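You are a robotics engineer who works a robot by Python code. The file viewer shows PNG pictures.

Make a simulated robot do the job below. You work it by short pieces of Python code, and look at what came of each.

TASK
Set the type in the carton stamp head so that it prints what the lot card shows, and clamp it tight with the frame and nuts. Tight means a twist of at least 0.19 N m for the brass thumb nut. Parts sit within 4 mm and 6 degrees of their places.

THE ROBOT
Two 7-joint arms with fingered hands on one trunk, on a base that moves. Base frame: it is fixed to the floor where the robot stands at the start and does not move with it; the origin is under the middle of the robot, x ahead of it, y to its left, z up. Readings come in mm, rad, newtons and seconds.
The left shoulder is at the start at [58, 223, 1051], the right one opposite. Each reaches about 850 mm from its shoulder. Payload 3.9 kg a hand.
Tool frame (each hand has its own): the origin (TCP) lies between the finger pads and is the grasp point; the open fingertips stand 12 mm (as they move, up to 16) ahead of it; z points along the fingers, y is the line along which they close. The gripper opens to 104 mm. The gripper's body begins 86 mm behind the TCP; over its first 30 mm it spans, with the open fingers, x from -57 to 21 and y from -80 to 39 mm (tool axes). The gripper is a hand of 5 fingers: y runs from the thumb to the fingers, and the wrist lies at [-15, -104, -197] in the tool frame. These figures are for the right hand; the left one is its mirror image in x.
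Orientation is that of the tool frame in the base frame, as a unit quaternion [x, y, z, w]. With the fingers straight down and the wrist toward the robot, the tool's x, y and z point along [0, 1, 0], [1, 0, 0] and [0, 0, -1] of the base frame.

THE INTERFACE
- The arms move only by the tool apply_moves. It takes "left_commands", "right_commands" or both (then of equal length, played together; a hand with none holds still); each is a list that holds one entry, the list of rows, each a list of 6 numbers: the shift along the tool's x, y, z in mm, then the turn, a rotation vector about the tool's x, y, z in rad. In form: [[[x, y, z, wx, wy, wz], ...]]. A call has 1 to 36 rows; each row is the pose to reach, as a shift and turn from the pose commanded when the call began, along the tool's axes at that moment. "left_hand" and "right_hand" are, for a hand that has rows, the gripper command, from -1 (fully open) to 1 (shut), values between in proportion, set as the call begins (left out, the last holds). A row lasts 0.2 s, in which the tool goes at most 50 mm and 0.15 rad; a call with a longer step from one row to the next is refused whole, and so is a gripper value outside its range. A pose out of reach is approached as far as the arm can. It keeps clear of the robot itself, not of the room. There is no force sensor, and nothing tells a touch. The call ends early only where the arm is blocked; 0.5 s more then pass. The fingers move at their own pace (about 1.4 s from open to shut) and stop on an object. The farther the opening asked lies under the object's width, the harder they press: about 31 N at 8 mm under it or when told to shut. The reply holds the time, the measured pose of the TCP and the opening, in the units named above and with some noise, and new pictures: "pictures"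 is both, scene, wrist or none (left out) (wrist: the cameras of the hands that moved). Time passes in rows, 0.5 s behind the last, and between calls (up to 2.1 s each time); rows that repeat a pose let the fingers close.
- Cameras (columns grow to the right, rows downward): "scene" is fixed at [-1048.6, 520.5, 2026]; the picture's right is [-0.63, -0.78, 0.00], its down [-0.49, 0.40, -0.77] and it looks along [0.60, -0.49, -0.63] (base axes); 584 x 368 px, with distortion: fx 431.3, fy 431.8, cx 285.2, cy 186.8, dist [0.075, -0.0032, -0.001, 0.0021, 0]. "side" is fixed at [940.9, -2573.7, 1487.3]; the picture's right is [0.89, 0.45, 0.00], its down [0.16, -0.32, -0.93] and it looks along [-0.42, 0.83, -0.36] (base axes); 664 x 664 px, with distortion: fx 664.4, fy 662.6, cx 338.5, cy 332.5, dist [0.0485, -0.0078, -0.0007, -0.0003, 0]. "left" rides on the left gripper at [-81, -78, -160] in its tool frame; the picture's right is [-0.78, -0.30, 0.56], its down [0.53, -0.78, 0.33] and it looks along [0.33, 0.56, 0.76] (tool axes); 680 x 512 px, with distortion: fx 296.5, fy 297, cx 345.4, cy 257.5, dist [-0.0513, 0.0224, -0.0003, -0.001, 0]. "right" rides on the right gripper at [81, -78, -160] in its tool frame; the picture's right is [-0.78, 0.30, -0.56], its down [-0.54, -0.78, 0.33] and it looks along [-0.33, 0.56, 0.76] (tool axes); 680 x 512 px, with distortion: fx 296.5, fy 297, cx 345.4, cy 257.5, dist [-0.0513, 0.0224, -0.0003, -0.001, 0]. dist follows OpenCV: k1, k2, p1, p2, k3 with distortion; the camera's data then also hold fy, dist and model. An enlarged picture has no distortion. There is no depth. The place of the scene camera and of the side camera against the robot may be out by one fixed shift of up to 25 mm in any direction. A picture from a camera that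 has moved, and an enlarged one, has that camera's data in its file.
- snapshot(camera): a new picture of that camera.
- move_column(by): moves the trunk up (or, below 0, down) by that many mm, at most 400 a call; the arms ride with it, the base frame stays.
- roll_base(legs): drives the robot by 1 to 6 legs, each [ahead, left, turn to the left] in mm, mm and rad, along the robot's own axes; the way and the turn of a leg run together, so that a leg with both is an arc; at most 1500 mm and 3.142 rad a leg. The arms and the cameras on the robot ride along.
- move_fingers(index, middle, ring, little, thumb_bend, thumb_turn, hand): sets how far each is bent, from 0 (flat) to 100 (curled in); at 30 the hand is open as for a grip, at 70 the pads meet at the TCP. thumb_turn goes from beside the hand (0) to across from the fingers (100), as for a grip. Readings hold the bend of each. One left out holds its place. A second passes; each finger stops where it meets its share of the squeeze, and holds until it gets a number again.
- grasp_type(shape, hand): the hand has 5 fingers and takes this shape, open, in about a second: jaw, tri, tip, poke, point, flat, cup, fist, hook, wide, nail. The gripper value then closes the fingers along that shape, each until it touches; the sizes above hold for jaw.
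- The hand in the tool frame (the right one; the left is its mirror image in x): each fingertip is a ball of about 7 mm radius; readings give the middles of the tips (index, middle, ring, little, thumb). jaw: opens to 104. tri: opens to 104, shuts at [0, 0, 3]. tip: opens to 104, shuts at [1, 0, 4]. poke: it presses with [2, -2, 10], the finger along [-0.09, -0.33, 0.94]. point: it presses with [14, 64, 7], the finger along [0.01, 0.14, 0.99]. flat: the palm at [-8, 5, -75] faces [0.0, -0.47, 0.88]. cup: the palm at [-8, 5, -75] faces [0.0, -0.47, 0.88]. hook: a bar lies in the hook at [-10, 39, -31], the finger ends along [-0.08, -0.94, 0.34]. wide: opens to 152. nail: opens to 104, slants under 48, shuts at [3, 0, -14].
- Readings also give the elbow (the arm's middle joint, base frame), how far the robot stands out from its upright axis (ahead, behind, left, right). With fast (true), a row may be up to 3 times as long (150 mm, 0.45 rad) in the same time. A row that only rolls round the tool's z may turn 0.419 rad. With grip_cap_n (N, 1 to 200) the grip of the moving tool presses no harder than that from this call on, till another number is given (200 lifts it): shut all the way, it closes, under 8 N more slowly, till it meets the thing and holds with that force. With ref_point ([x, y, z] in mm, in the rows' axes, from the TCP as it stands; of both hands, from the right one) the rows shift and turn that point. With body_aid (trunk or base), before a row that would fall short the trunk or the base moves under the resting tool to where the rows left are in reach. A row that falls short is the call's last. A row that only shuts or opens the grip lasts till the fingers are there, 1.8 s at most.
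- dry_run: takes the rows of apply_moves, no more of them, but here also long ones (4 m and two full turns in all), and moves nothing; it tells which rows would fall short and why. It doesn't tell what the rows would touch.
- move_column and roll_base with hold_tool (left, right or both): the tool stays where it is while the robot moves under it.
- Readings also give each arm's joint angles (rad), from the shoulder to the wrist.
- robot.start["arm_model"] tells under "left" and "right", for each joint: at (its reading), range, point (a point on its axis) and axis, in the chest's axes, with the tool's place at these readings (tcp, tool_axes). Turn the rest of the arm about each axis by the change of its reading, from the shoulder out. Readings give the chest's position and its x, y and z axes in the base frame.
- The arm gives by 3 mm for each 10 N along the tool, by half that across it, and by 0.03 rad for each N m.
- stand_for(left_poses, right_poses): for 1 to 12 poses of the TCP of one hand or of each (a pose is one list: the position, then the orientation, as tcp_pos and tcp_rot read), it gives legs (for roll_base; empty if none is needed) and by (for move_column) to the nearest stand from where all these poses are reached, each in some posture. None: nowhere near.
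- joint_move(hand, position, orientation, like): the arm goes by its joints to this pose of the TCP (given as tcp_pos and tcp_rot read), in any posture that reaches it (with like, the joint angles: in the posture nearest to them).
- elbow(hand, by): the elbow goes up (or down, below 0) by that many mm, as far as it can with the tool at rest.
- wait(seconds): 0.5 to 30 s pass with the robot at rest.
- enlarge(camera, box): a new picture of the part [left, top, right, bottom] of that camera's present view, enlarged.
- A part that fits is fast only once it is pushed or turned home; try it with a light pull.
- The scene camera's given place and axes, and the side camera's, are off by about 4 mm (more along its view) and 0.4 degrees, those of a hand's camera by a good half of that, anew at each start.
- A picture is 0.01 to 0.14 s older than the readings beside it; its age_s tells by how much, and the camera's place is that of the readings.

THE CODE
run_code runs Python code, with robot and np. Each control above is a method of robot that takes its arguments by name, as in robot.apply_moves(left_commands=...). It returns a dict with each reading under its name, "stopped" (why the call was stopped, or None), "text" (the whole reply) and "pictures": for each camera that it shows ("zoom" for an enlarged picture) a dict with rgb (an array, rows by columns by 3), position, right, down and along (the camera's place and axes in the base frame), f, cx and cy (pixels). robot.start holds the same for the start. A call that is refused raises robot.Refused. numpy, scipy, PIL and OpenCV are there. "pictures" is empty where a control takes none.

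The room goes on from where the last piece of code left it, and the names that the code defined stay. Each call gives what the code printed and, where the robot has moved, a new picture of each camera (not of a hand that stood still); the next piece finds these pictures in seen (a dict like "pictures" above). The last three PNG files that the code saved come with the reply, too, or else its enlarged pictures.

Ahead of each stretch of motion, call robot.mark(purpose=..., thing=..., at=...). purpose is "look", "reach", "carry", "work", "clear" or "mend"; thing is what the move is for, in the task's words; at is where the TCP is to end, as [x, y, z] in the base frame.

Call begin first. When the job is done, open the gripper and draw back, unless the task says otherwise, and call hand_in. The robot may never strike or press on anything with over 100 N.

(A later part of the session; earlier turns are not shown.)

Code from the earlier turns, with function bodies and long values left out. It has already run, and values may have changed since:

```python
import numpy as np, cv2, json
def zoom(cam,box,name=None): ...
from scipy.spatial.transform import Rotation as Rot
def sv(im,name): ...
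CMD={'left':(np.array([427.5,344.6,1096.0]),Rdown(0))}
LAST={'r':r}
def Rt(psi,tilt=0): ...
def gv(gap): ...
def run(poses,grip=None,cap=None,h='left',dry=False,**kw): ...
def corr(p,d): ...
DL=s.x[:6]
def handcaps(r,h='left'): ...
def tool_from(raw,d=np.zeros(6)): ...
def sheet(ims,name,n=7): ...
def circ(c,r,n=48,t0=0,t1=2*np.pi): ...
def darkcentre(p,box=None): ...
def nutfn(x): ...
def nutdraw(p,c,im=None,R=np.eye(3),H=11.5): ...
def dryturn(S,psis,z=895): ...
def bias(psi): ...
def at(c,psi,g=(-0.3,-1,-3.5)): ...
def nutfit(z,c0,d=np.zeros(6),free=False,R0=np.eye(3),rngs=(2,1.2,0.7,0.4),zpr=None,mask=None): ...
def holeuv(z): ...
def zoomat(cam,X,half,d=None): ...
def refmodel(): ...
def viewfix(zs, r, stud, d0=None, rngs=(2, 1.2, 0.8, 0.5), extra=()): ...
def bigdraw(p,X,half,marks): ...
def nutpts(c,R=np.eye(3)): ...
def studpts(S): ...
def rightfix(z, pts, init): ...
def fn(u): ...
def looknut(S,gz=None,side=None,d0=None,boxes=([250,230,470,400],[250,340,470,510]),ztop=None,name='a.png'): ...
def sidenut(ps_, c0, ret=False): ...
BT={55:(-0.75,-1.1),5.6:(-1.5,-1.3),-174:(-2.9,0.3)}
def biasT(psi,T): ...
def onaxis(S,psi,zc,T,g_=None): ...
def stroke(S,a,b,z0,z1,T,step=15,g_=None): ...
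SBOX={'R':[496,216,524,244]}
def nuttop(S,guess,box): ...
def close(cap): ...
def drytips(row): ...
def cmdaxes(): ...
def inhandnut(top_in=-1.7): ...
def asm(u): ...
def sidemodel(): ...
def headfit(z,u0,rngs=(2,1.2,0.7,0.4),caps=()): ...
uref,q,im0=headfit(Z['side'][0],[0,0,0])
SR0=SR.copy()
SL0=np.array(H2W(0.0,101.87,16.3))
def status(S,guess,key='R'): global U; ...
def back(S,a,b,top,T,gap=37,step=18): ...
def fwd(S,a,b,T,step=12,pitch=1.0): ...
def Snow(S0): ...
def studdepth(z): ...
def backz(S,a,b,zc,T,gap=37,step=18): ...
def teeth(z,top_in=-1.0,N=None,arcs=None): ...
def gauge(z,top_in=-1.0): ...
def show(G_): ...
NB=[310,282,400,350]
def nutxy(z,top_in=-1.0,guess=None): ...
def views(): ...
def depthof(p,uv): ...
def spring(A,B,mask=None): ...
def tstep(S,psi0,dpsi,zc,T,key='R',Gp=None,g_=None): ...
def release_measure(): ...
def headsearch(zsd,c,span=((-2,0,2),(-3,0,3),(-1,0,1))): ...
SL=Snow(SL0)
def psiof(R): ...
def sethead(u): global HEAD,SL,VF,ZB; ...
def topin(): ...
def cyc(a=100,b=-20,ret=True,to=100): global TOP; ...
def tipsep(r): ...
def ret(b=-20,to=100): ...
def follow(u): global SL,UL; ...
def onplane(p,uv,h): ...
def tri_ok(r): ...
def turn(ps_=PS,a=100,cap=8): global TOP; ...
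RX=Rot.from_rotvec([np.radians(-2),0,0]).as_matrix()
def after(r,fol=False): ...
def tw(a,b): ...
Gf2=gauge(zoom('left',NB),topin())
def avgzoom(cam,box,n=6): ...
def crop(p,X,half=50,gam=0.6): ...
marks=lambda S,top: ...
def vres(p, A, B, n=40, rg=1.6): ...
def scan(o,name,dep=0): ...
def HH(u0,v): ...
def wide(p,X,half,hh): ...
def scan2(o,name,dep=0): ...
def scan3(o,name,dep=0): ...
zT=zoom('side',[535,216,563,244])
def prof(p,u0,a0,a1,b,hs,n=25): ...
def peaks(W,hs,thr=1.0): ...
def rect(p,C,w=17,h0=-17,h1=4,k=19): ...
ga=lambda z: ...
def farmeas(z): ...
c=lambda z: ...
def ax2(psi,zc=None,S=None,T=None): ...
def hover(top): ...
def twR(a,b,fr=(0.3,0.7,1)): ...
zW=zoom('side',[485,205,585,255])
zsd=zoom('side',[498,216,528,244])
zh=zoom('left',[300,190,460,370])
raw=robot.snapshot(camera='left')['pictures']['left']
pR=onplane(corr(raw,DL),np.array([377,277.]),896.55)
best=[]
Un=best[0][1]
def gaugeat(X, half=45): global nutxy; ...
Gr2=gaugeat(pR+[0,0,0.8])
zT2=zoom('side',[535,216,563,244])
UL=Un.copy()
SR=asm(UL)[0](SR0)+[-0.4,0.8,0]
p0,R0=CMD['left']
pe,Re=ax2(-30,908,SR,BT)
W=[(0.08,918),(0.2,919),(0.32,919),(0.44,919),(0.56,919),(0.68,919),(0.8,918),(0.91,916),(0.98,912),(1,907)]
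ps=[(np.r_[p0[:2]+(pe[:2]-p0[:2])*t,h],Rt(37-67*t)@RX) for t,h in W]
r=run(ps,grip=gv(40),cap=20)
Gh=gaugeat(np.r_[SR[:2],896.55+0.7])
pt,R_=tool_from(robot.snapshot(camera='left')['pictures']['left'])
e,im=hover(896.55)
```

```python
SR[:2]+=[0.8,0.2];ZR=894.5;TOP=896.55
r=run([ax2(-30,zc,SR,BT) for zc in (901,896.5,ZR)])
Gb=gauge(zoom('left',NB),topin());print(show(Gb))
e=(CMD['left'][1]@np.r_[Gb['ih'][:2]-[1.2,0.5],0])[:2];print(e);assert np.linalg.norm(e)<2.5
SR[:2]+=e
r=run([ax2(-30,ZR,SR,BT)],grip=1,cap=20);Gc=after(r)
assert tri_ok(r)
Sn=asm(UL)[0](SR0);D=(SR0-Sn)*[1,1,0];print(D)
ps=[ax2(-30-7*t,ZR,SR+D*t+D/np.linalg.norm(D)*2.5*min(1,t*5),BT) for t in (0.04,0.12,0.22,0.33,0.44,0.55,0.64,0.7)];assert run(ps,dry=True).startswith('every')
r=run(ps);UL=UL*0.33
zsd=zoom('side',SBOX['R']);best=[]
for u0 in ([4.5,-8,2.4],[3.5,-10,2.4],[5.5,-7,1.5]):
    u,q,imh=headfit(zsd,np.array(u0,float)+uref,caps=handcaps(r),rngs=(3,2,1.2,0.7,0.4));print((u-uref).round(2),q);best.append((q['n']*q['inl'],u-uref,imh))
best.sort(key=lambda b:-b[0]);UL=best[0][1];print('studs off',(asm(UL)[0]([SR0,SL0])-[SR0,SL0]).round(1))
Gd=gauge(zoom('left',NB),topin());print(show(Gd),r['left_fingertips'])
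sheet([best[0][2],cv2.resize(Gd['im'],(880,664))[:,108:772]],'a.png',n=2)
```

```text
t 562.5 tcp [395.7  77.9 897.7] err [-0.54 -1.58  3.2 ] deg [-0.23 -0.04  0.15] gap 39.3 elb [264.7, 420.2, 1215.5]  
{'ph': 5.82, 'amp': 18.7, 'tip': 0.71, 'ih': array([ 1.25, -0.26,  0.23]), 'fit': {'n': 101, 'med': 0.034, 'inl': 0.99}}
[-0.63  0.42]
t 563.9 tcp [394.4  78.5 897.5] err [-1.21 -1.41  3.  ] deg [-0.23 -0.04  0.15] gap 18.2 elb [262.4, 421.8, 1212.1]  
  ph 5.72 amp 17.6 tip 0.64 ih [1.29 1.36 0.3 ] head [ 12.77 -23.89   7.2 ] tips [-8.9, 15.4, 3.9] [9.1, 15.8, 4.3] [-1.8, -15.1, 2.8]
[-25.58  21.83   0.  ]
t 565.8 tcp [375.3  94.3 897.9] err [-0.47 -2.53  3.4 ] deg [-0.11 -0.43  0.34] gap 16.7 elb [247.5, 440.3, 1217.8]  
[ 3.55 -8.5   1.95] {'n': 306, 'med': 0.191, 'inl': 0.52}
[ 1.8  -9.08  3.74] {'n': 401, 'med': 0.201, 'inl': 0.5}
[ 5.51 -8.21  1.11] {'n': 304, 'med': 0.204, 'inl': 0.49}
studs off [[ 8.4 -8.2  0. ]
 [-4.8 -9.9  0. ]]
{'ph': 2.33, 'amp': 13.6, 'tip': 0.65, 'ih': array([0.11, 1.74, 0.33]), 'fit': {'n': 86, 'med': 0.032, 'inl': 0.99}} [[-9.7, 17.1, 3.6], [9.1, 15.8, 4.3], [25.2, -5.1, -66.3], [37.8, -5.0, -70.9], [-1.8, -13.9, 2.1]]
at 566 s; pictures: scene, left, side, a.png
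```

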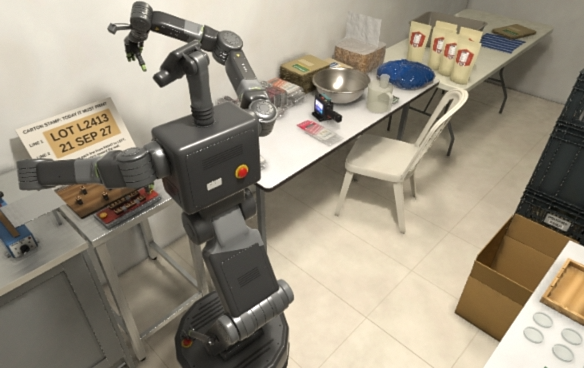

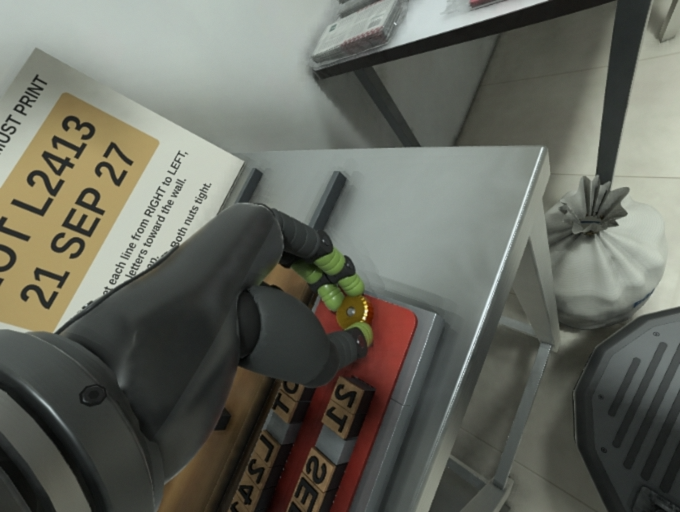

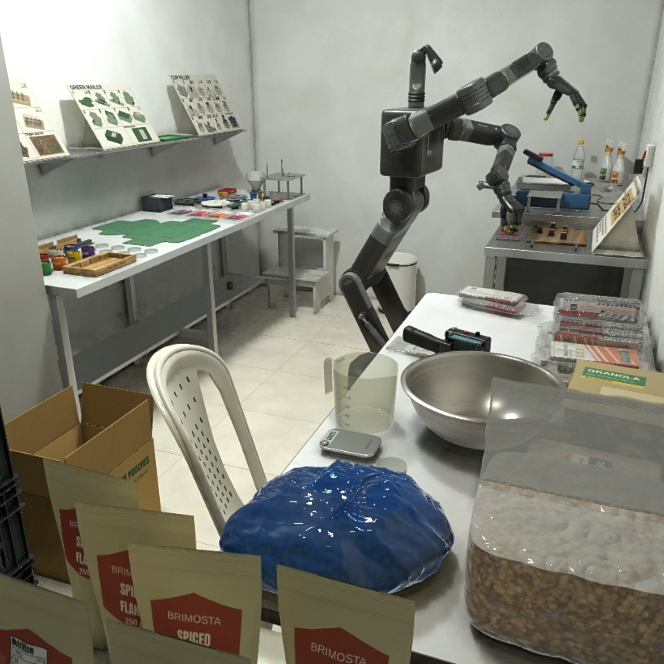

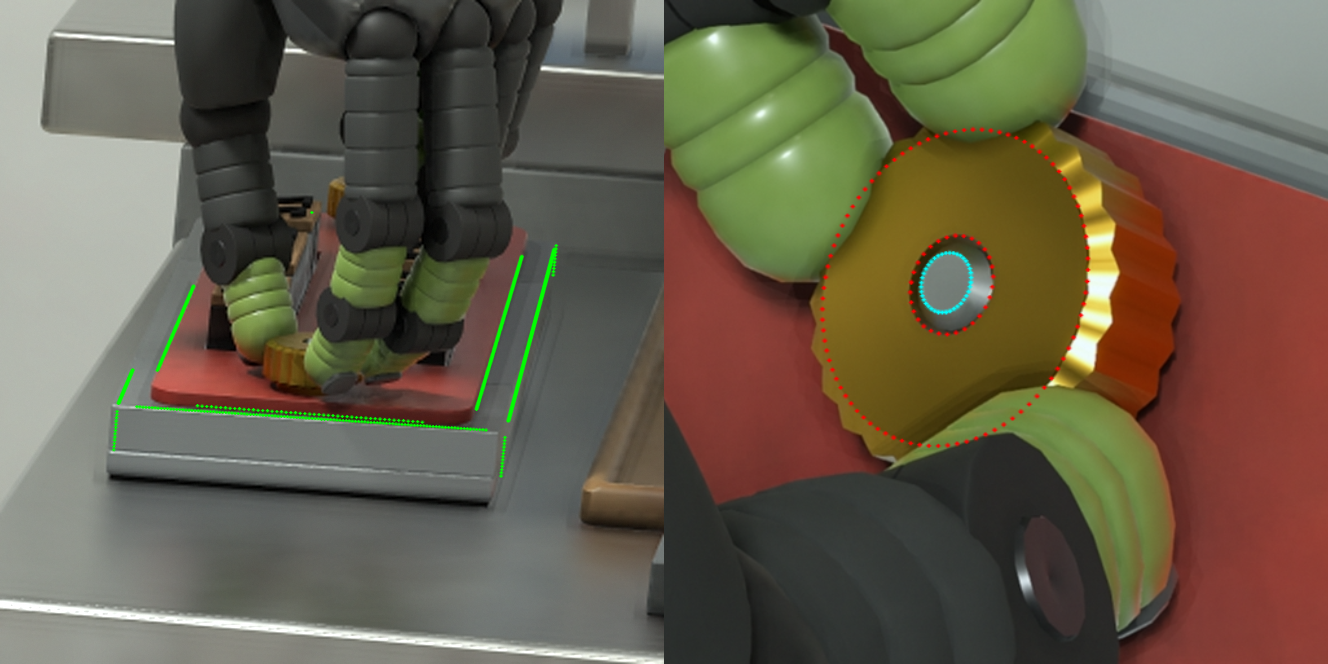

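```python
def bestfit(zsd,starts,r,rngs=(2,1.2,0.7,0.4)):
    best=[]
    for u0 in starts:
        u,q,imh=headfit(zsd,np.array(u0,float)+uref,caps=handcaps(r),rngs=rngs);best.append((q['n']*q['inl']/(0.05+q['med']),u-uref,imh,q))
    best.sort(key=lambda b:-b[0]);print('head',best[0][1].round(2),best[0][3],'studs off',(asm(best[0][1])[0]([SR0,SL0])-[SR0,SL0])[:,:2].round(1).tolist());return best[0][1],best[0][2]
UL,_=bestfit(zsd,[[a,-9,c] for a in (0,1,2) for c in (3.3,3.9)],r)
Dn=(SR0+[1.3,0,0]-asm(UL)[0](SR0))*[1,1,0];print(Dn)
p0,R0=CMD['left'];a0=psiof(R0)
r=run([(p0+Dn*t,Rt(a0-2*t)@RX) for t in (0.2,0.55,0.85,1)])
zsd=zoom('side',SBOX['R']);UL,imh=bestfit(zsd,[[a,-0.5,c] for a in (-4,-3,-2) for c in (2,2.6)],r)
Gd=gauge(zoom('left',NB),topin());print(show(Gd),r['left_fingertips'])
sheet([imh,cv2.resize(Gd['im'],(880,664))[:,108:772]],'a.png',n=2)
```

```text
head [ 1.08 -9.07  3.36] {'n': 447, 'med': 0.082, 'inl': 0.72} studs off [[7.0, -8.3], [-4.8, -9.8]]
[-5.71  8.33  0.  ]
t 567.1 tcp [370.6 102.4 897.2] err [ 0.54 -2.76  2.7 ] deg [-0.24 -0.14  0.28] gap 16.3 elb [242.1, 450.8, 1224.9]  
head [-2.18 -0.18  1.7 ] {'n': 445, 'med': 0.101, 'inl': 0.64} studs off [[0.8, 0.1], [-5.2, -0.5]]
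{'ph': 1.11, 'amp': 11.7, 'tip': 0.65, 'ih': array([-0.01,  2.02,  0.33]), 'fit': {'n': 90, 'med': 0.035, 'inl': 0.96}} [[-9.6, 17.3, 3.1], [9.1, 15.8, 4.3], [25.2, -5.1, -66.3], [37.8, -5.0, -70.9], [-1.8, -13.9, 2.1]]
at 567 s; pictures: scene, left, side, a.png
```

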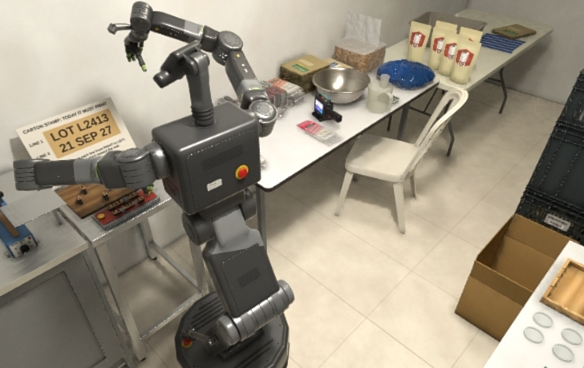

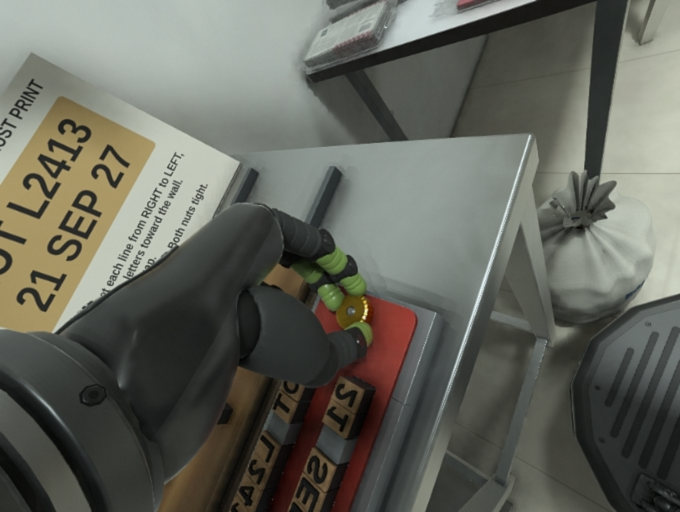

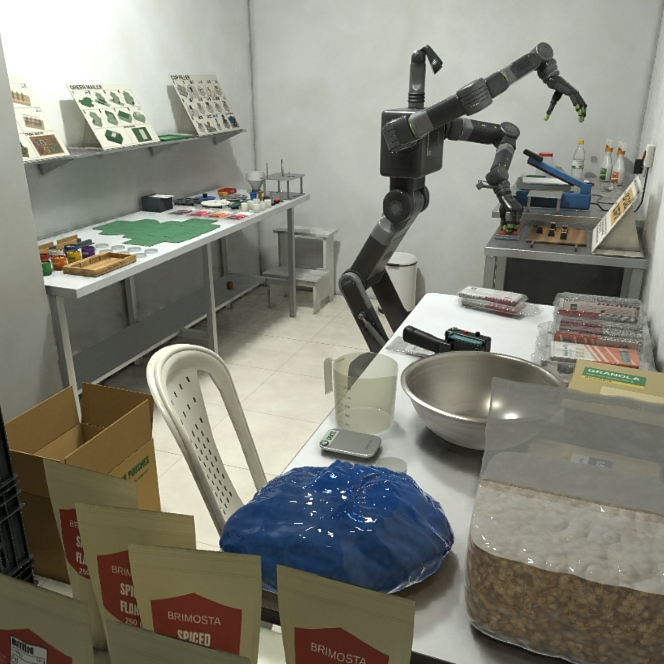

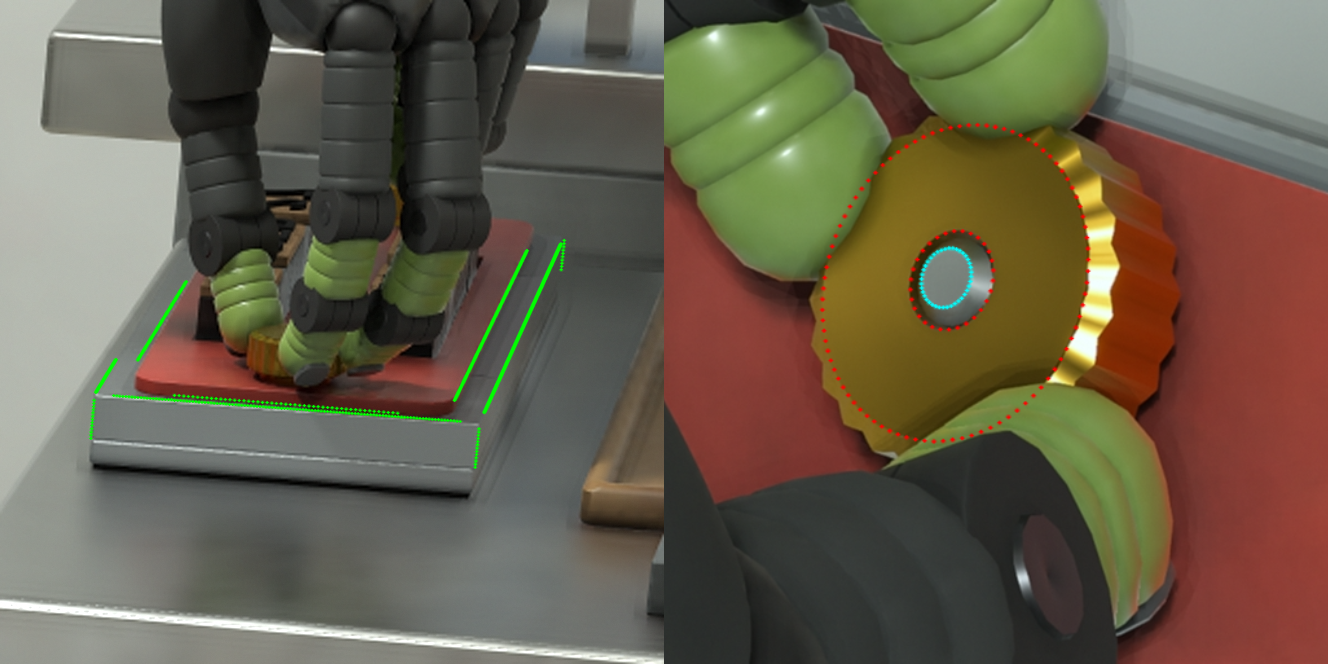

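```python
p0,R0=CMD['left'];a0=psiof(R0)
r=run([(p0+[1.0,-0.8,0.3],R0)],grip=gv(37))
Gb=gauge(zoom('left',NB),topin());print('right nut',show(Gb),'phase on the head',round((Gb['ph']-UL[2])%15,1))
sethead(UL);follow(UL);print(SL,asm(UL)[0](SL0))
robot.mark(purpose='reach',thing='second brass thumb nut (check that it holds)',at=[float(SL[0]),float(SL[1]),897.0])
p0,R0=CMD['left'];ZT=894.9;pe,Re=ax2(-10,ZT)
W=[(0,902),(0.01,911),(0.08,917),(0.24,919),(0.44,919),(0.64,919),(0.82,918),(0.94,916),(0.995,912),(1,906)]
ps=[(np.r_[p0[:2]+(pe[:2]-p0[:2])*t,h],Rt(a0+(-10-a0)*t)@RX) for t,h in W]+[ax2(-10,zc) for zc in (900,896.5,ZT)];assert run(ps,dry=True).startswith('every')
r=run(ps);TOP=897.0
Gb=gauge(zoom('left',NB),topin());print('left nut',show(Gb),'phase on the head',round((Gb['ph']-UL[2])%15,1))
zA3=avgzoom('side',SBOX['R'],4);UL,imh=bestfit(zA3,[UL],r);print(farmeas(zA3))
sheet([imh,cv2.resize(Gb['im'],(880,664))[:,108:772]],'a.png',n=2)
```

```text
t 568.1 tcp [370.7 104.6 897.5] err [-0.36  0.24  2.7 ] deg [-0.23 -0.14 -0.13] gap 27.2 elb [243.8, 448.6, 1225.9]  
right nut {'ph': 14.89, 'amp': 18.5, 'tip': 0.65, 'ih': array([-1.29,  2.68,  0.65]), 'fit': {'n': 107, 'med': 0.03, 'inl': 0.99}} phase on the head 13.2
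[344.49 301.62 897.2 ] [344.35 302.08 897.2 ]
t 571.2 tcp [344.1 302.6 898.7] err [-1.42 -0.25  3.8 ] deg [-0.22  0.15  0.09] gap 38.2 elb [80.9, 542.2, 1249.2]  
left nut {'ph': 6.35, 'amp': 18.1, 'tip': 0.24, 'ih': array([1.2 , 0.64, 0.21]), 'fit': {'n': 109, 'med': 0.063, 'inl': 0.99}} phase on the head 4.7
head [-1.96  0.38  1.7 ] {'n': 414, 'med': 0.122, 'inl': 0.59} studs off [[1.0, 0.7], [-5.0, 0.0]]
{'fFarR': -0.08, 'fCorner': -0.1, 'fFarL': -0.21, 'hFar': -0.49, 'fNearTop': -0.01, 'hNear': 0.09}
at 571 s; pictures: scene, left, side, a.png
```

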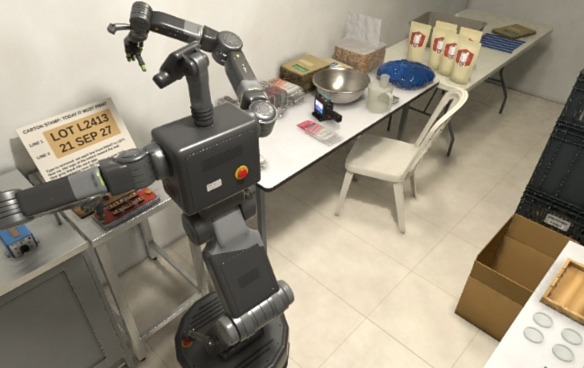

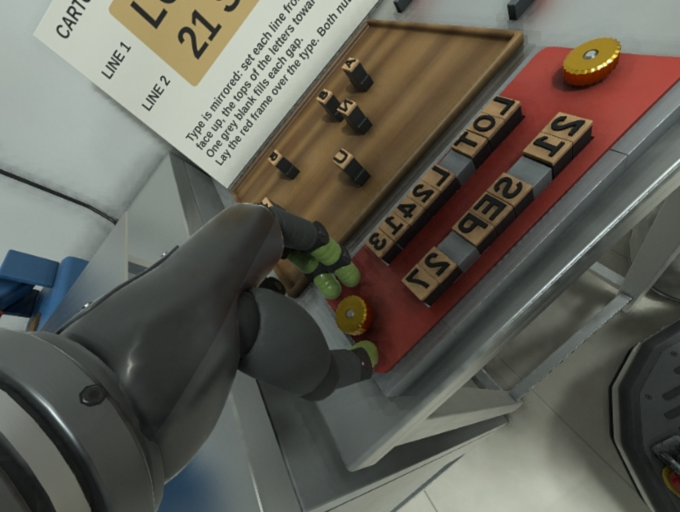

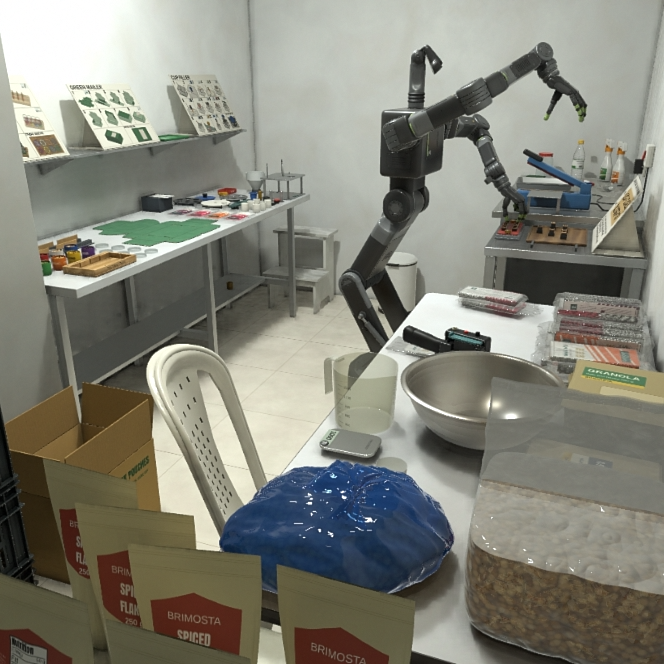

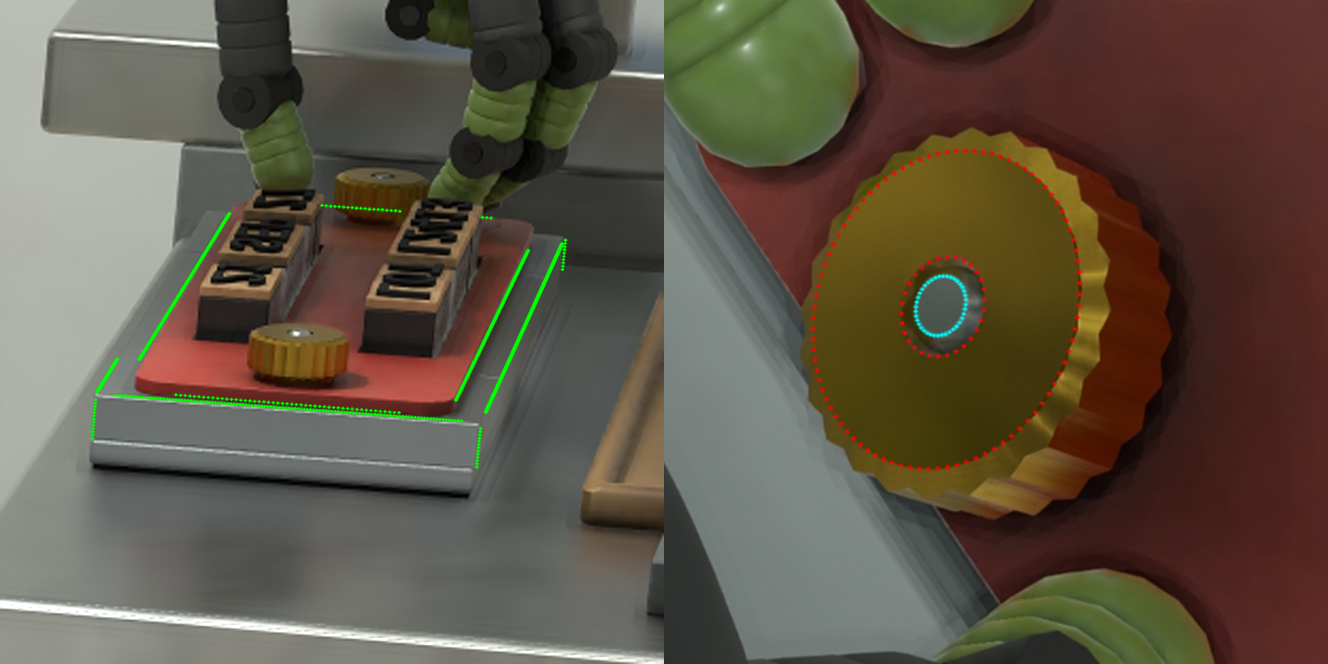

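```python
robot.mark(purpose='mend',thing='stamp head',at=[349.5,302.6,897.0])
r=run([CMD['left']],grip=gv(9),cap=200);Gc=after(r);assert tri_ok(r)
S1=SL+[5.0,0.2,0]
r=run([ax2(-10-1.2*t,ZT,SL+np.array([6.3,0.2,0])*t) for t in (0.2,0.55,0.85,1)])
zsd=zoom('side',SBOX['R']);UL,imh=bestfit(zsd,[[0,0.3,0.1],[-0.5,0.3,0.5],[0.5,0.3,-0.2]],r);follow(UL);sethead(UL);follow(UL)
robot.mark(purpose='work',thing='second brass thumb nut (light reverse twist as a check)',at=[float(SL[0]),float(SL[1]),897.0])
def twL(a,b,fr=(0.3,0.7,1)):
    r=run([ax2(a+(b-a)*f) for f in fr]);G_=after(r);G_['z']=zoom('left',NB)
    pt,R_=tool_from(G_['z']);print('  twist reading',np.degrees(Rot.from_matrix(R_@CMD['left'][1].T).as_rotvec()).round(2),'phase on the head',round((G_['ph']-G_['u'][2])%15,1));return G_
K1=twL(-11,-2)
rows=[]
for G_,psi in [(Gb,-10),(Gc,-10),(K1,-2)]:
    sh=int(round((psi+10)*5));row=np.zeros((45,420,3),np.uint8);row[:,sh:sh+300]=G_['W'];rows+=[cv2.resize(row,None,fx=3,fy=2,interpolation=cv2.INTER_CUBIC),np.zeros((6,1260,3),np.uint8)]
sv(np.vstack(rows),'a.png');sheet([Gc['im'],K1['im']],'b.png',n=2)
```

```text
t 572.5 tcp [344.8 302.6 896.3] err [-0.72 -0.25  1.4 ] deg [-0.13  0.22  0.18] gap 19.8 elb [80.9, 542.2, 1249.2]  
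  ph 7.16 amp 6.0 tip 0.21 ih [1.27 1.57 0.24] head [-1.95  0.46  1.68] tips [-9.4, 16.6, 3.1] [9.0, 16.6, 2.8] [-0.5, -15.1, 2.6]
t 573.9 tcp [350.2 302.7 898. ] err [-1.61 -0.39  3.1 ] deg [-0.07 -0.19  0.24] gap 17.9 elb [85.2, 537.8, 1251.9]  
head [1.36 0.87 0.08] {'n': 489, 'med': 0.103, 'inl': 0.63} studs off [[1.5, 0.9], [1.2, 0.9]]
t 575.0 tcp [350.5 302.2 897.9] err [-1.49 -1.79  3.  ] deg [-0.05 -0.35  0.13] gap 18.9 elb [95.3, 537.0, 1247.5]  
  ph 4.39 amp 20.3 tip 0.07 ih [2.68 1.6  0.25] head [ 1.7   1.29 -0.04] tips [-7.5, 14.9, 2.8] [9.0, 16.6, 2.8] [2.1, -14.3, 1.6]
  twist reading [-0.2  -0.32  0.1 ] phase on the head 4.4
at 575 s; pictures: scene, left, side, a.png, b.png
```

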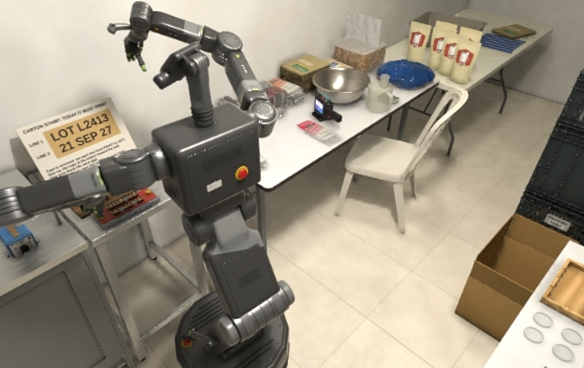

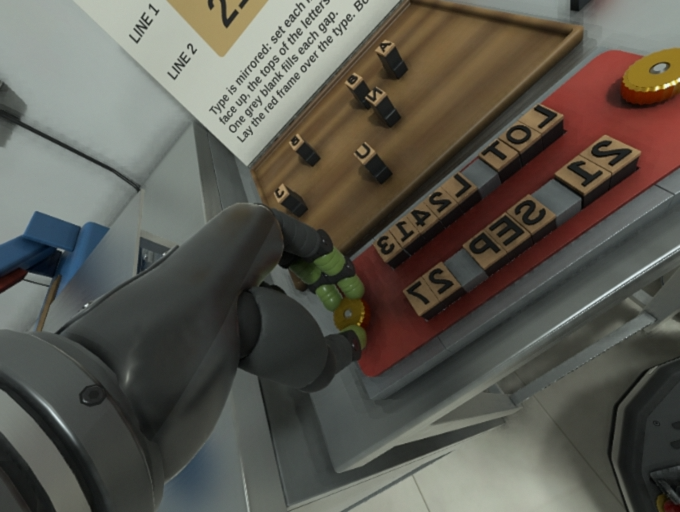

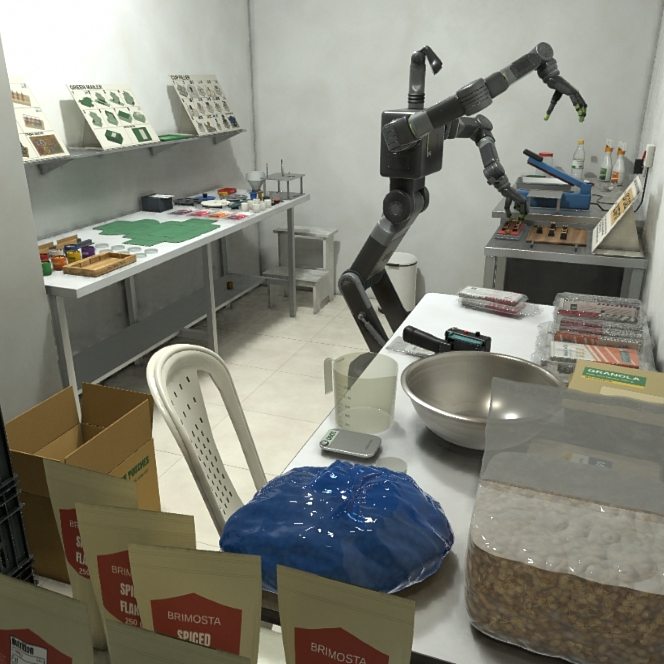

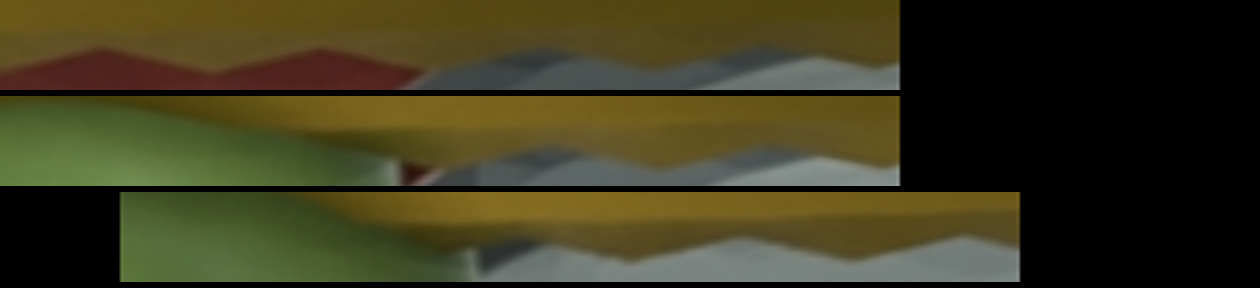

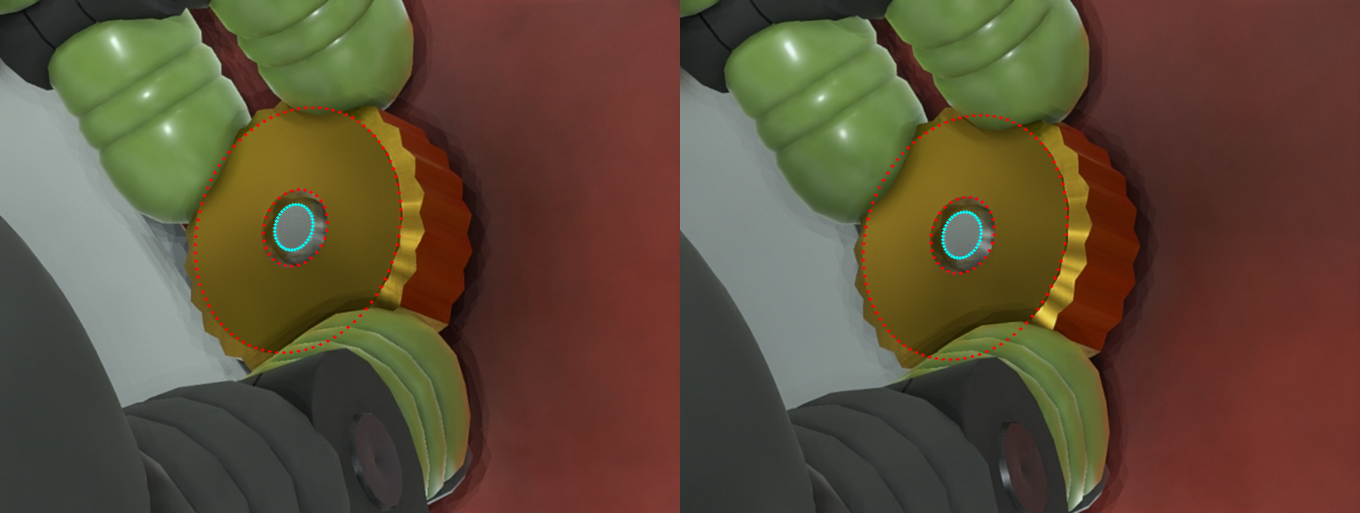

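```python
UL=K1['u'].copy();SLkeep=SL.copy()
K2=twL(-2,9)
rows=[]
for G_,psi in [(K1,-2),(K2,9)]:
    sh=int(round((psi+2)*5));row=np.zeros((45,420,3),np.uint8);row[:,sh:sh+300]=G_['W'];rows+=[cv2.resize(row,None,fx=3,fy=2,interpolation=cv2.INTER_CUBIC),np.zeros((6,1260,3),np.uint8)]
sv(np.vstack(rows),'a.png');sheet([K1['im'],K2['im']],'b.png',n=2)
```

```text
t 576.2 tcp [353.2 301.7 897.6] err [ 1.13 -2.01  2.7 ] deg [-0.05 -0.2  -0.4 ] gap 17.6 elb [116.4, 532.3, 1239.5]  
  ph 4.82 amp 14.8 tip 0.19 ih [3.88 1.53 0.26] head [ 2.2   2.1  -0.08] tips [-8.7, 14.1, 2.5] [10.0, 16.9, 3.7] [6.0, -13.5, 1.6]
  twist reading [-0.01 -0.23 -0.55] phase on the head 4.9
at 576 s; pictures: scene, left, side, a.png, b.png
```

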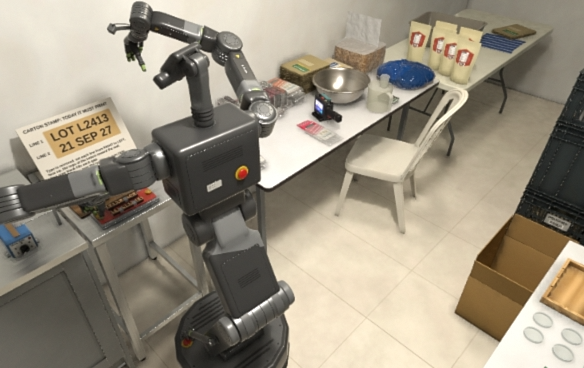

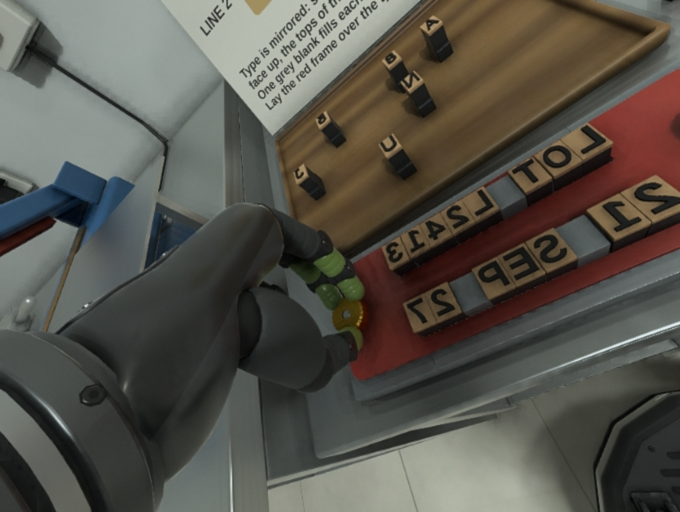

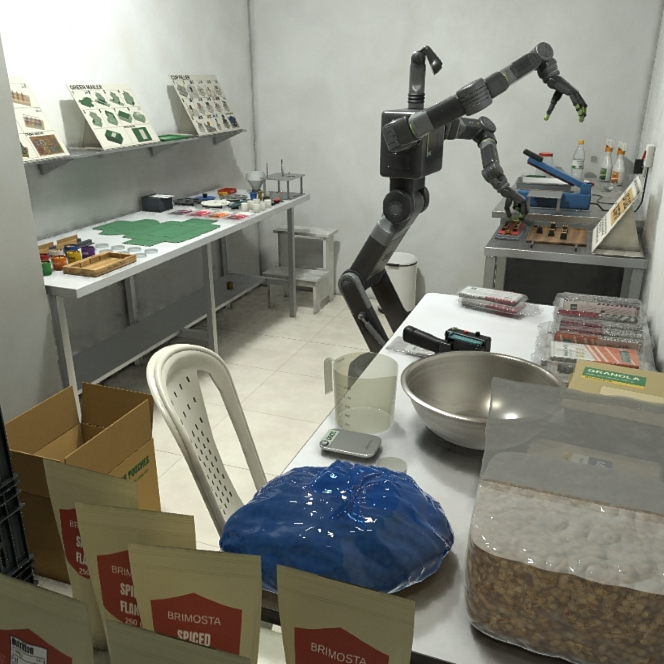

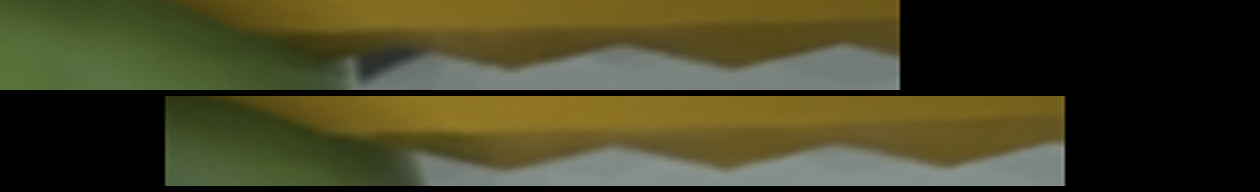

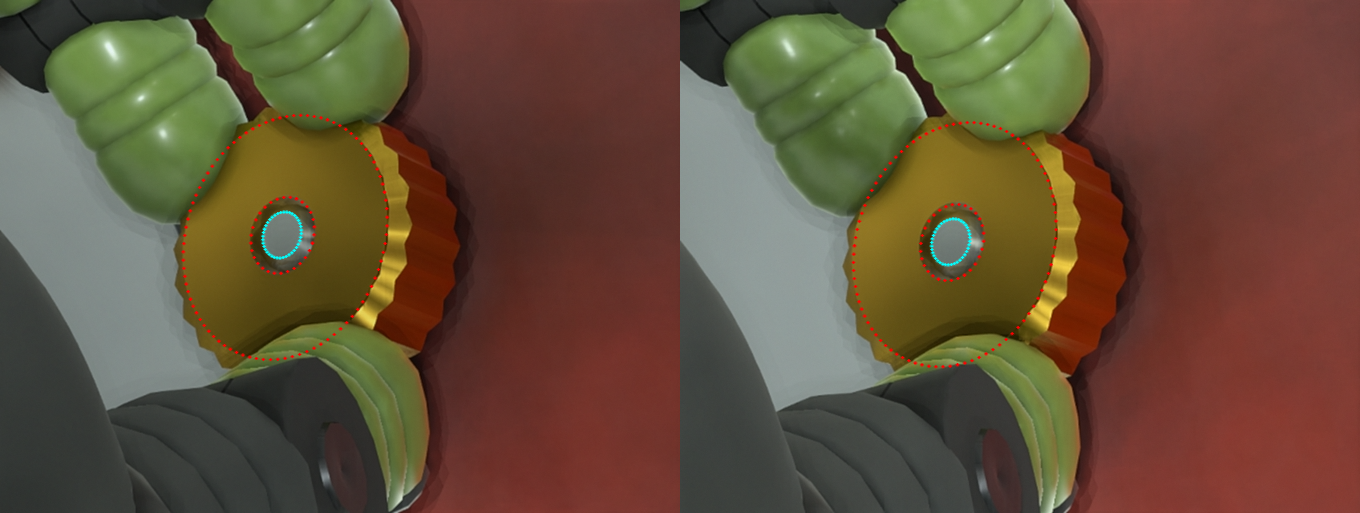

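```python
UL=K2['u'].copy()
robot.mark(purpose='work',thing='second brass thumb nut',at=[349.5,302.6,897.0])
r=run([ax2(9-18*t,ZT,SL+np.array([-2.6,-1.8,0])*t) for t in (0.15,0.42,0.7,0.92,1)]);K3=after(r)
UL,imh=bestfit(K3['side'],[[0,0.3,0.1],[1,1,0],[0.7,0.3,0.4]],r);print('phase on the head',round((K3['ph']-UL[2])%15,1))
sheet([imh,cv2.resize(K3['im'],(880,664))[:,108:772]],'a.png',n=2)
```

```text
t 577.5 tcp [350.3 303.8 896.5] err [0.98 1.4  1.6 ] deg [-0.2  -0.26  0.4 ] gap 17.5 elb [84.4, 542.3, 1249.6]  
  ph 3.99 amp 6.3 tip 0.03 ih [0.77 1.44 0.25] head [1.07 1.3  0.32] tips [-9.3, 15.8, 3.6] [7.6, 15.5, 3.3] [-3.2, -14.9, 1.7]
head [1.12 1.28 0.29] {'n': 471, 'med': 0.136, 'inl': 0.65} studs off [[1.6, 1.3], [0.6, 1.2]]
phase on the head 3.7
at 578 s; pictures: scene, left, side, a.png
```

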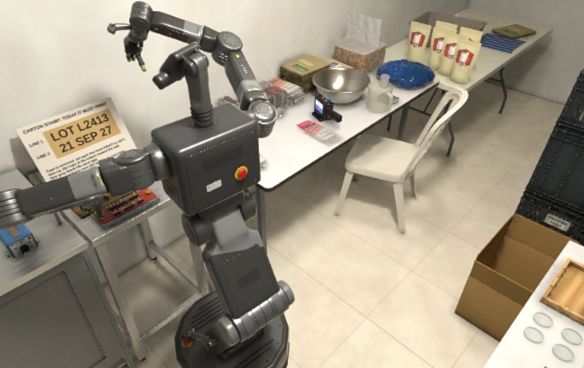

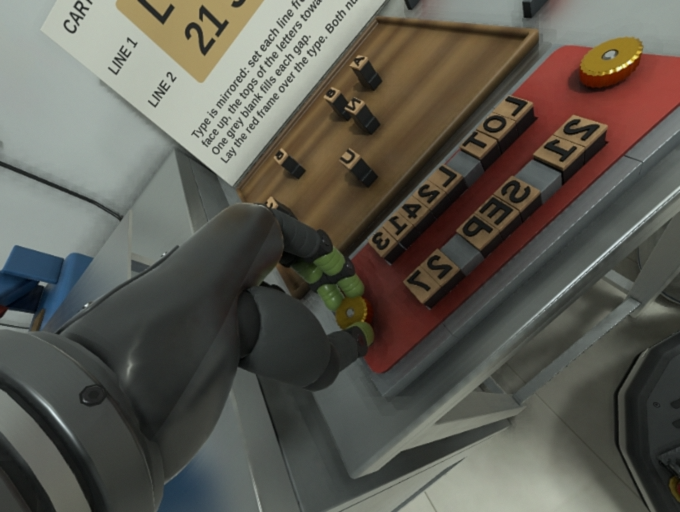

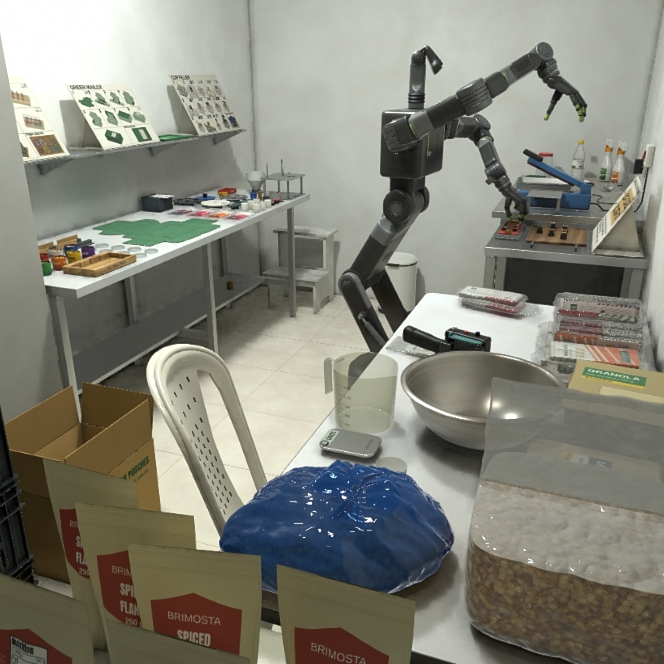

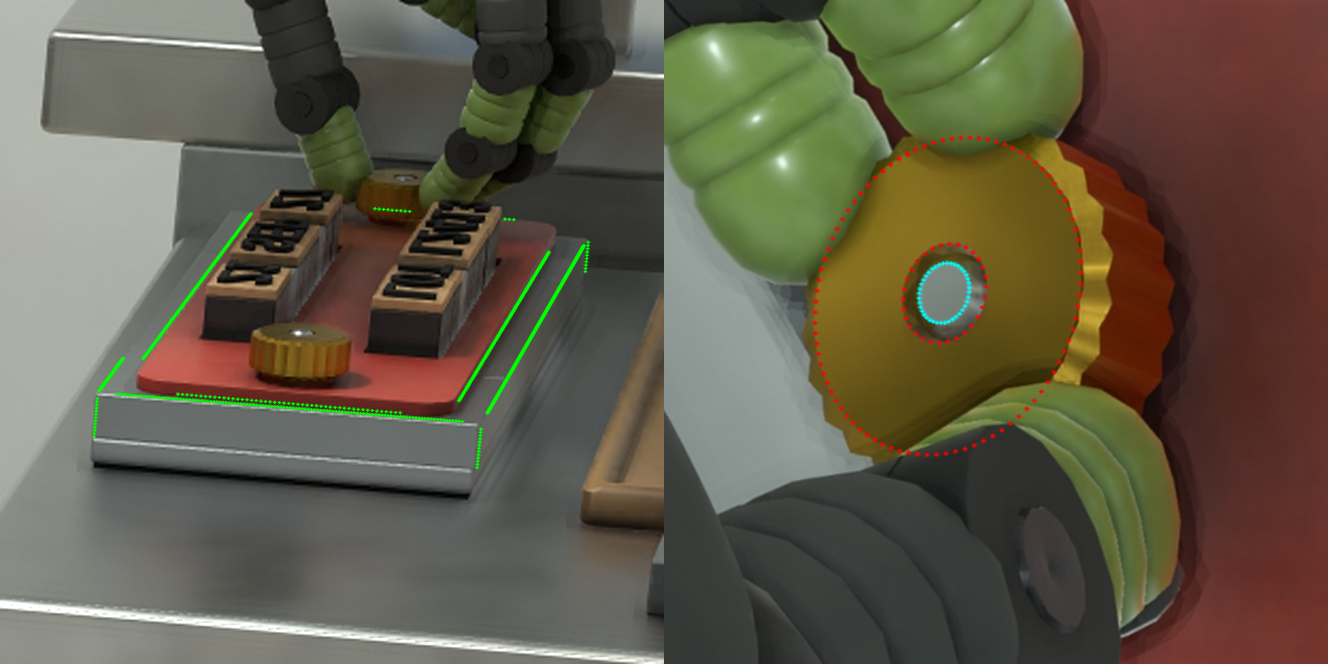

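```python
S2=SL+np.array([-2.6,-1.8,0])
r=run([ax2(a,ZT,S2) for a in (-11.5,-14,-15)]);K4=after(r);assert tri_ok(r)
sethead(UL);follow(UL)
v_,Gf=release_measure()
Gf2=gauge(zoom('left',NB),topin());zsd=zoom('side',SBOX['R']);UL,imh=bestfit(zsd,[UL],LAST['r']);print(show(Gf2),'phase on the head',round((Gf2['ph']-UL[2])%15,1),LAST['r']['left_fingertips'])
```

```text
t 578.5 tcp [349.5 302.5 897.6] err [ 0.23 -0.09  2.7 ] deg [ 0.22 -0.32  0.21] gap 17.0 elb [80.1, 544.0, 1251.9]  
  ph 3.89 amp 10.1 tip 0.11 ih [2.04 1.54 0.28] head [0.92 0.81 0.66] tips [-10.0, 13.6, 3.0] [12.2, 13.8, 2.5] [-3.5, -14.0, 1.6]
Traceback (most recent call last):
  File "code235", line 2, in <module>
    r=run([ax2(a,ZT,S2) for a in (-11.5,-14,-15)]);K4=after(r);assert tri_ok(r)
                                                                      ~~~~~~^^^
AssertionError
at 579 s; pictures: scene, left, side, 1756_zoom.png, 1757_zoom.png
```

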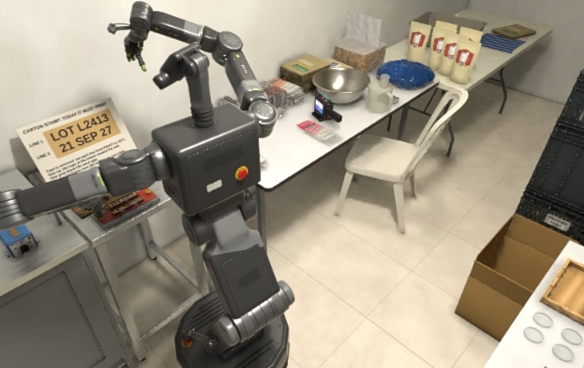

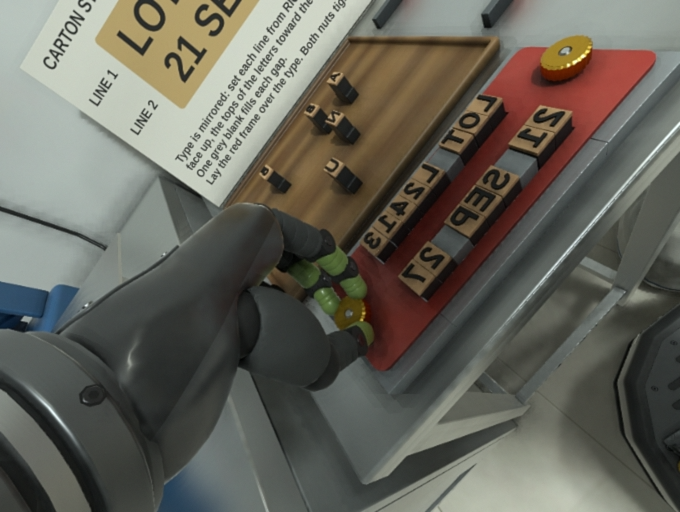

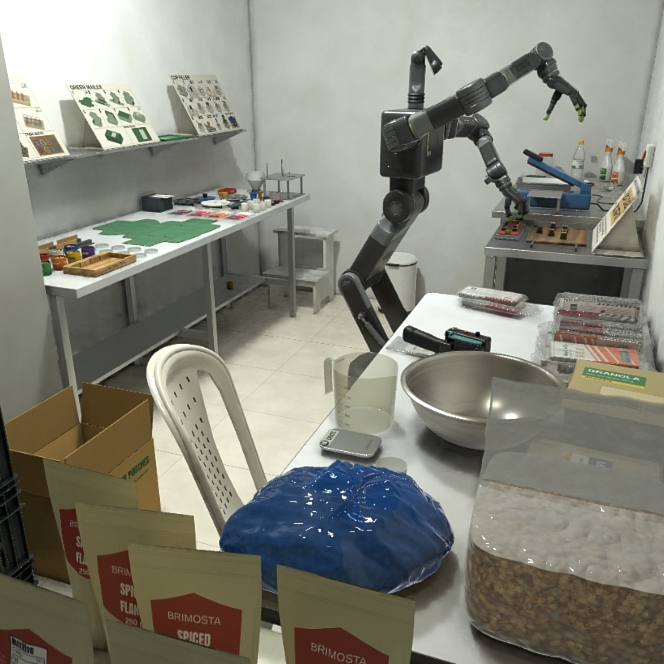

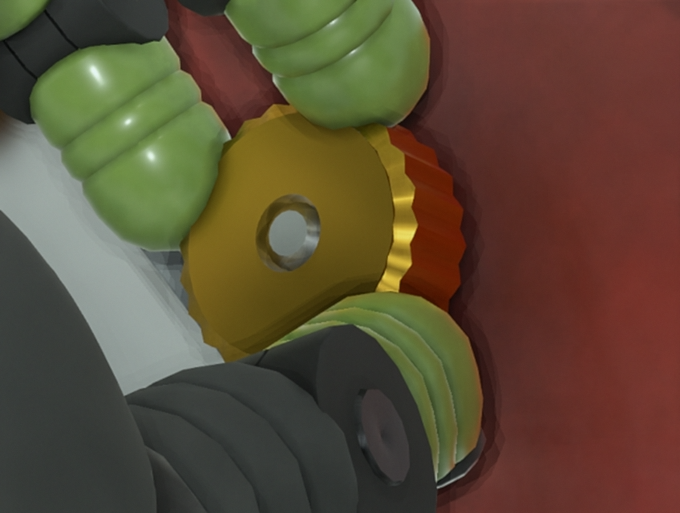

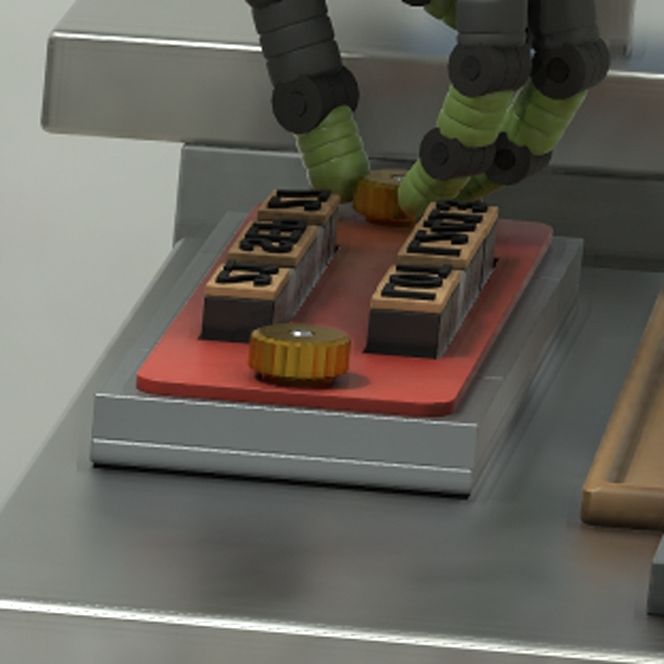

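```python
UL=K4['u'].copy();sethead(UL);follow(UL)
robot.mark(purpose='clear',thing='second brass thumb nut',at=[float(CMD['left'][0][0]),float(CMD['left'][0][1]),897.0])
v_,Gf=release_measure()
Gf2=gauge(zoom('left',NB),topin());zsd=zoom('side',SBOX['R']);UL,imh=bestfit(zsd,[UL],LAST['r']);print(show(Gf2),'phase on the head',round((Gf2['ph']-UL[2])%15,1),LAST['r']['left_fingertips'],farmeas(zsd))
sheet([imh,cv2.resize(Gf2['im'],(880,664))[:,108:772]],'a.png',n=2)
```

```text
t 580.1 tcp [348.7 300.7 897.3] err [-0.57 -1.89  2.4 ] deg [ 0.15 -0.23  0.21] gap 37.2 elb [82.1, 542.6, 1252.2]  
  spring back in tool axes: mm [-0.89  0.76 -0.22] deg [ 0.07 -0.13  0.02] 280 0.086 twist 0.012
   {'ph': 5.39, 'amp': 18.9, 'tip': 0.17, 'ih': array([ 2.16,  0.15, -0.99]), 'fit': {'n': 113, 'med': 0.025, 'inl': 0.97}}
head [0.74 0.66 0.5 ] {'n': 512, 'med': 0.16, 'inl': 0.58} studs off [[1.6, 0.7], [-0.1, 0.6]]
{'ph': 5.36, 'amp': 18.7, 'tip': 0.17, 'ih': array([2.81, 0.73, 0.23]), 'fit': {'n': 101, 'med': 0.07, 'inl': 0.97}} phase on the head 4.9 [[-9.7, 25.0, 3.3], [9.0, 25.2, 3.8], [25.1, -5.8, -56.3], [36.7, -8.1, -63.0], [-0.2, -27.6, 2.9]] {'fFarR': -0.04, 'fCorner': -0.01, 'fFarL': -0.4, 'hFar': -0.54, 'fNearTop': 0.04, 'hNear': 0.09}
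at 580 s; pictures: scene, left, side, a.png
```

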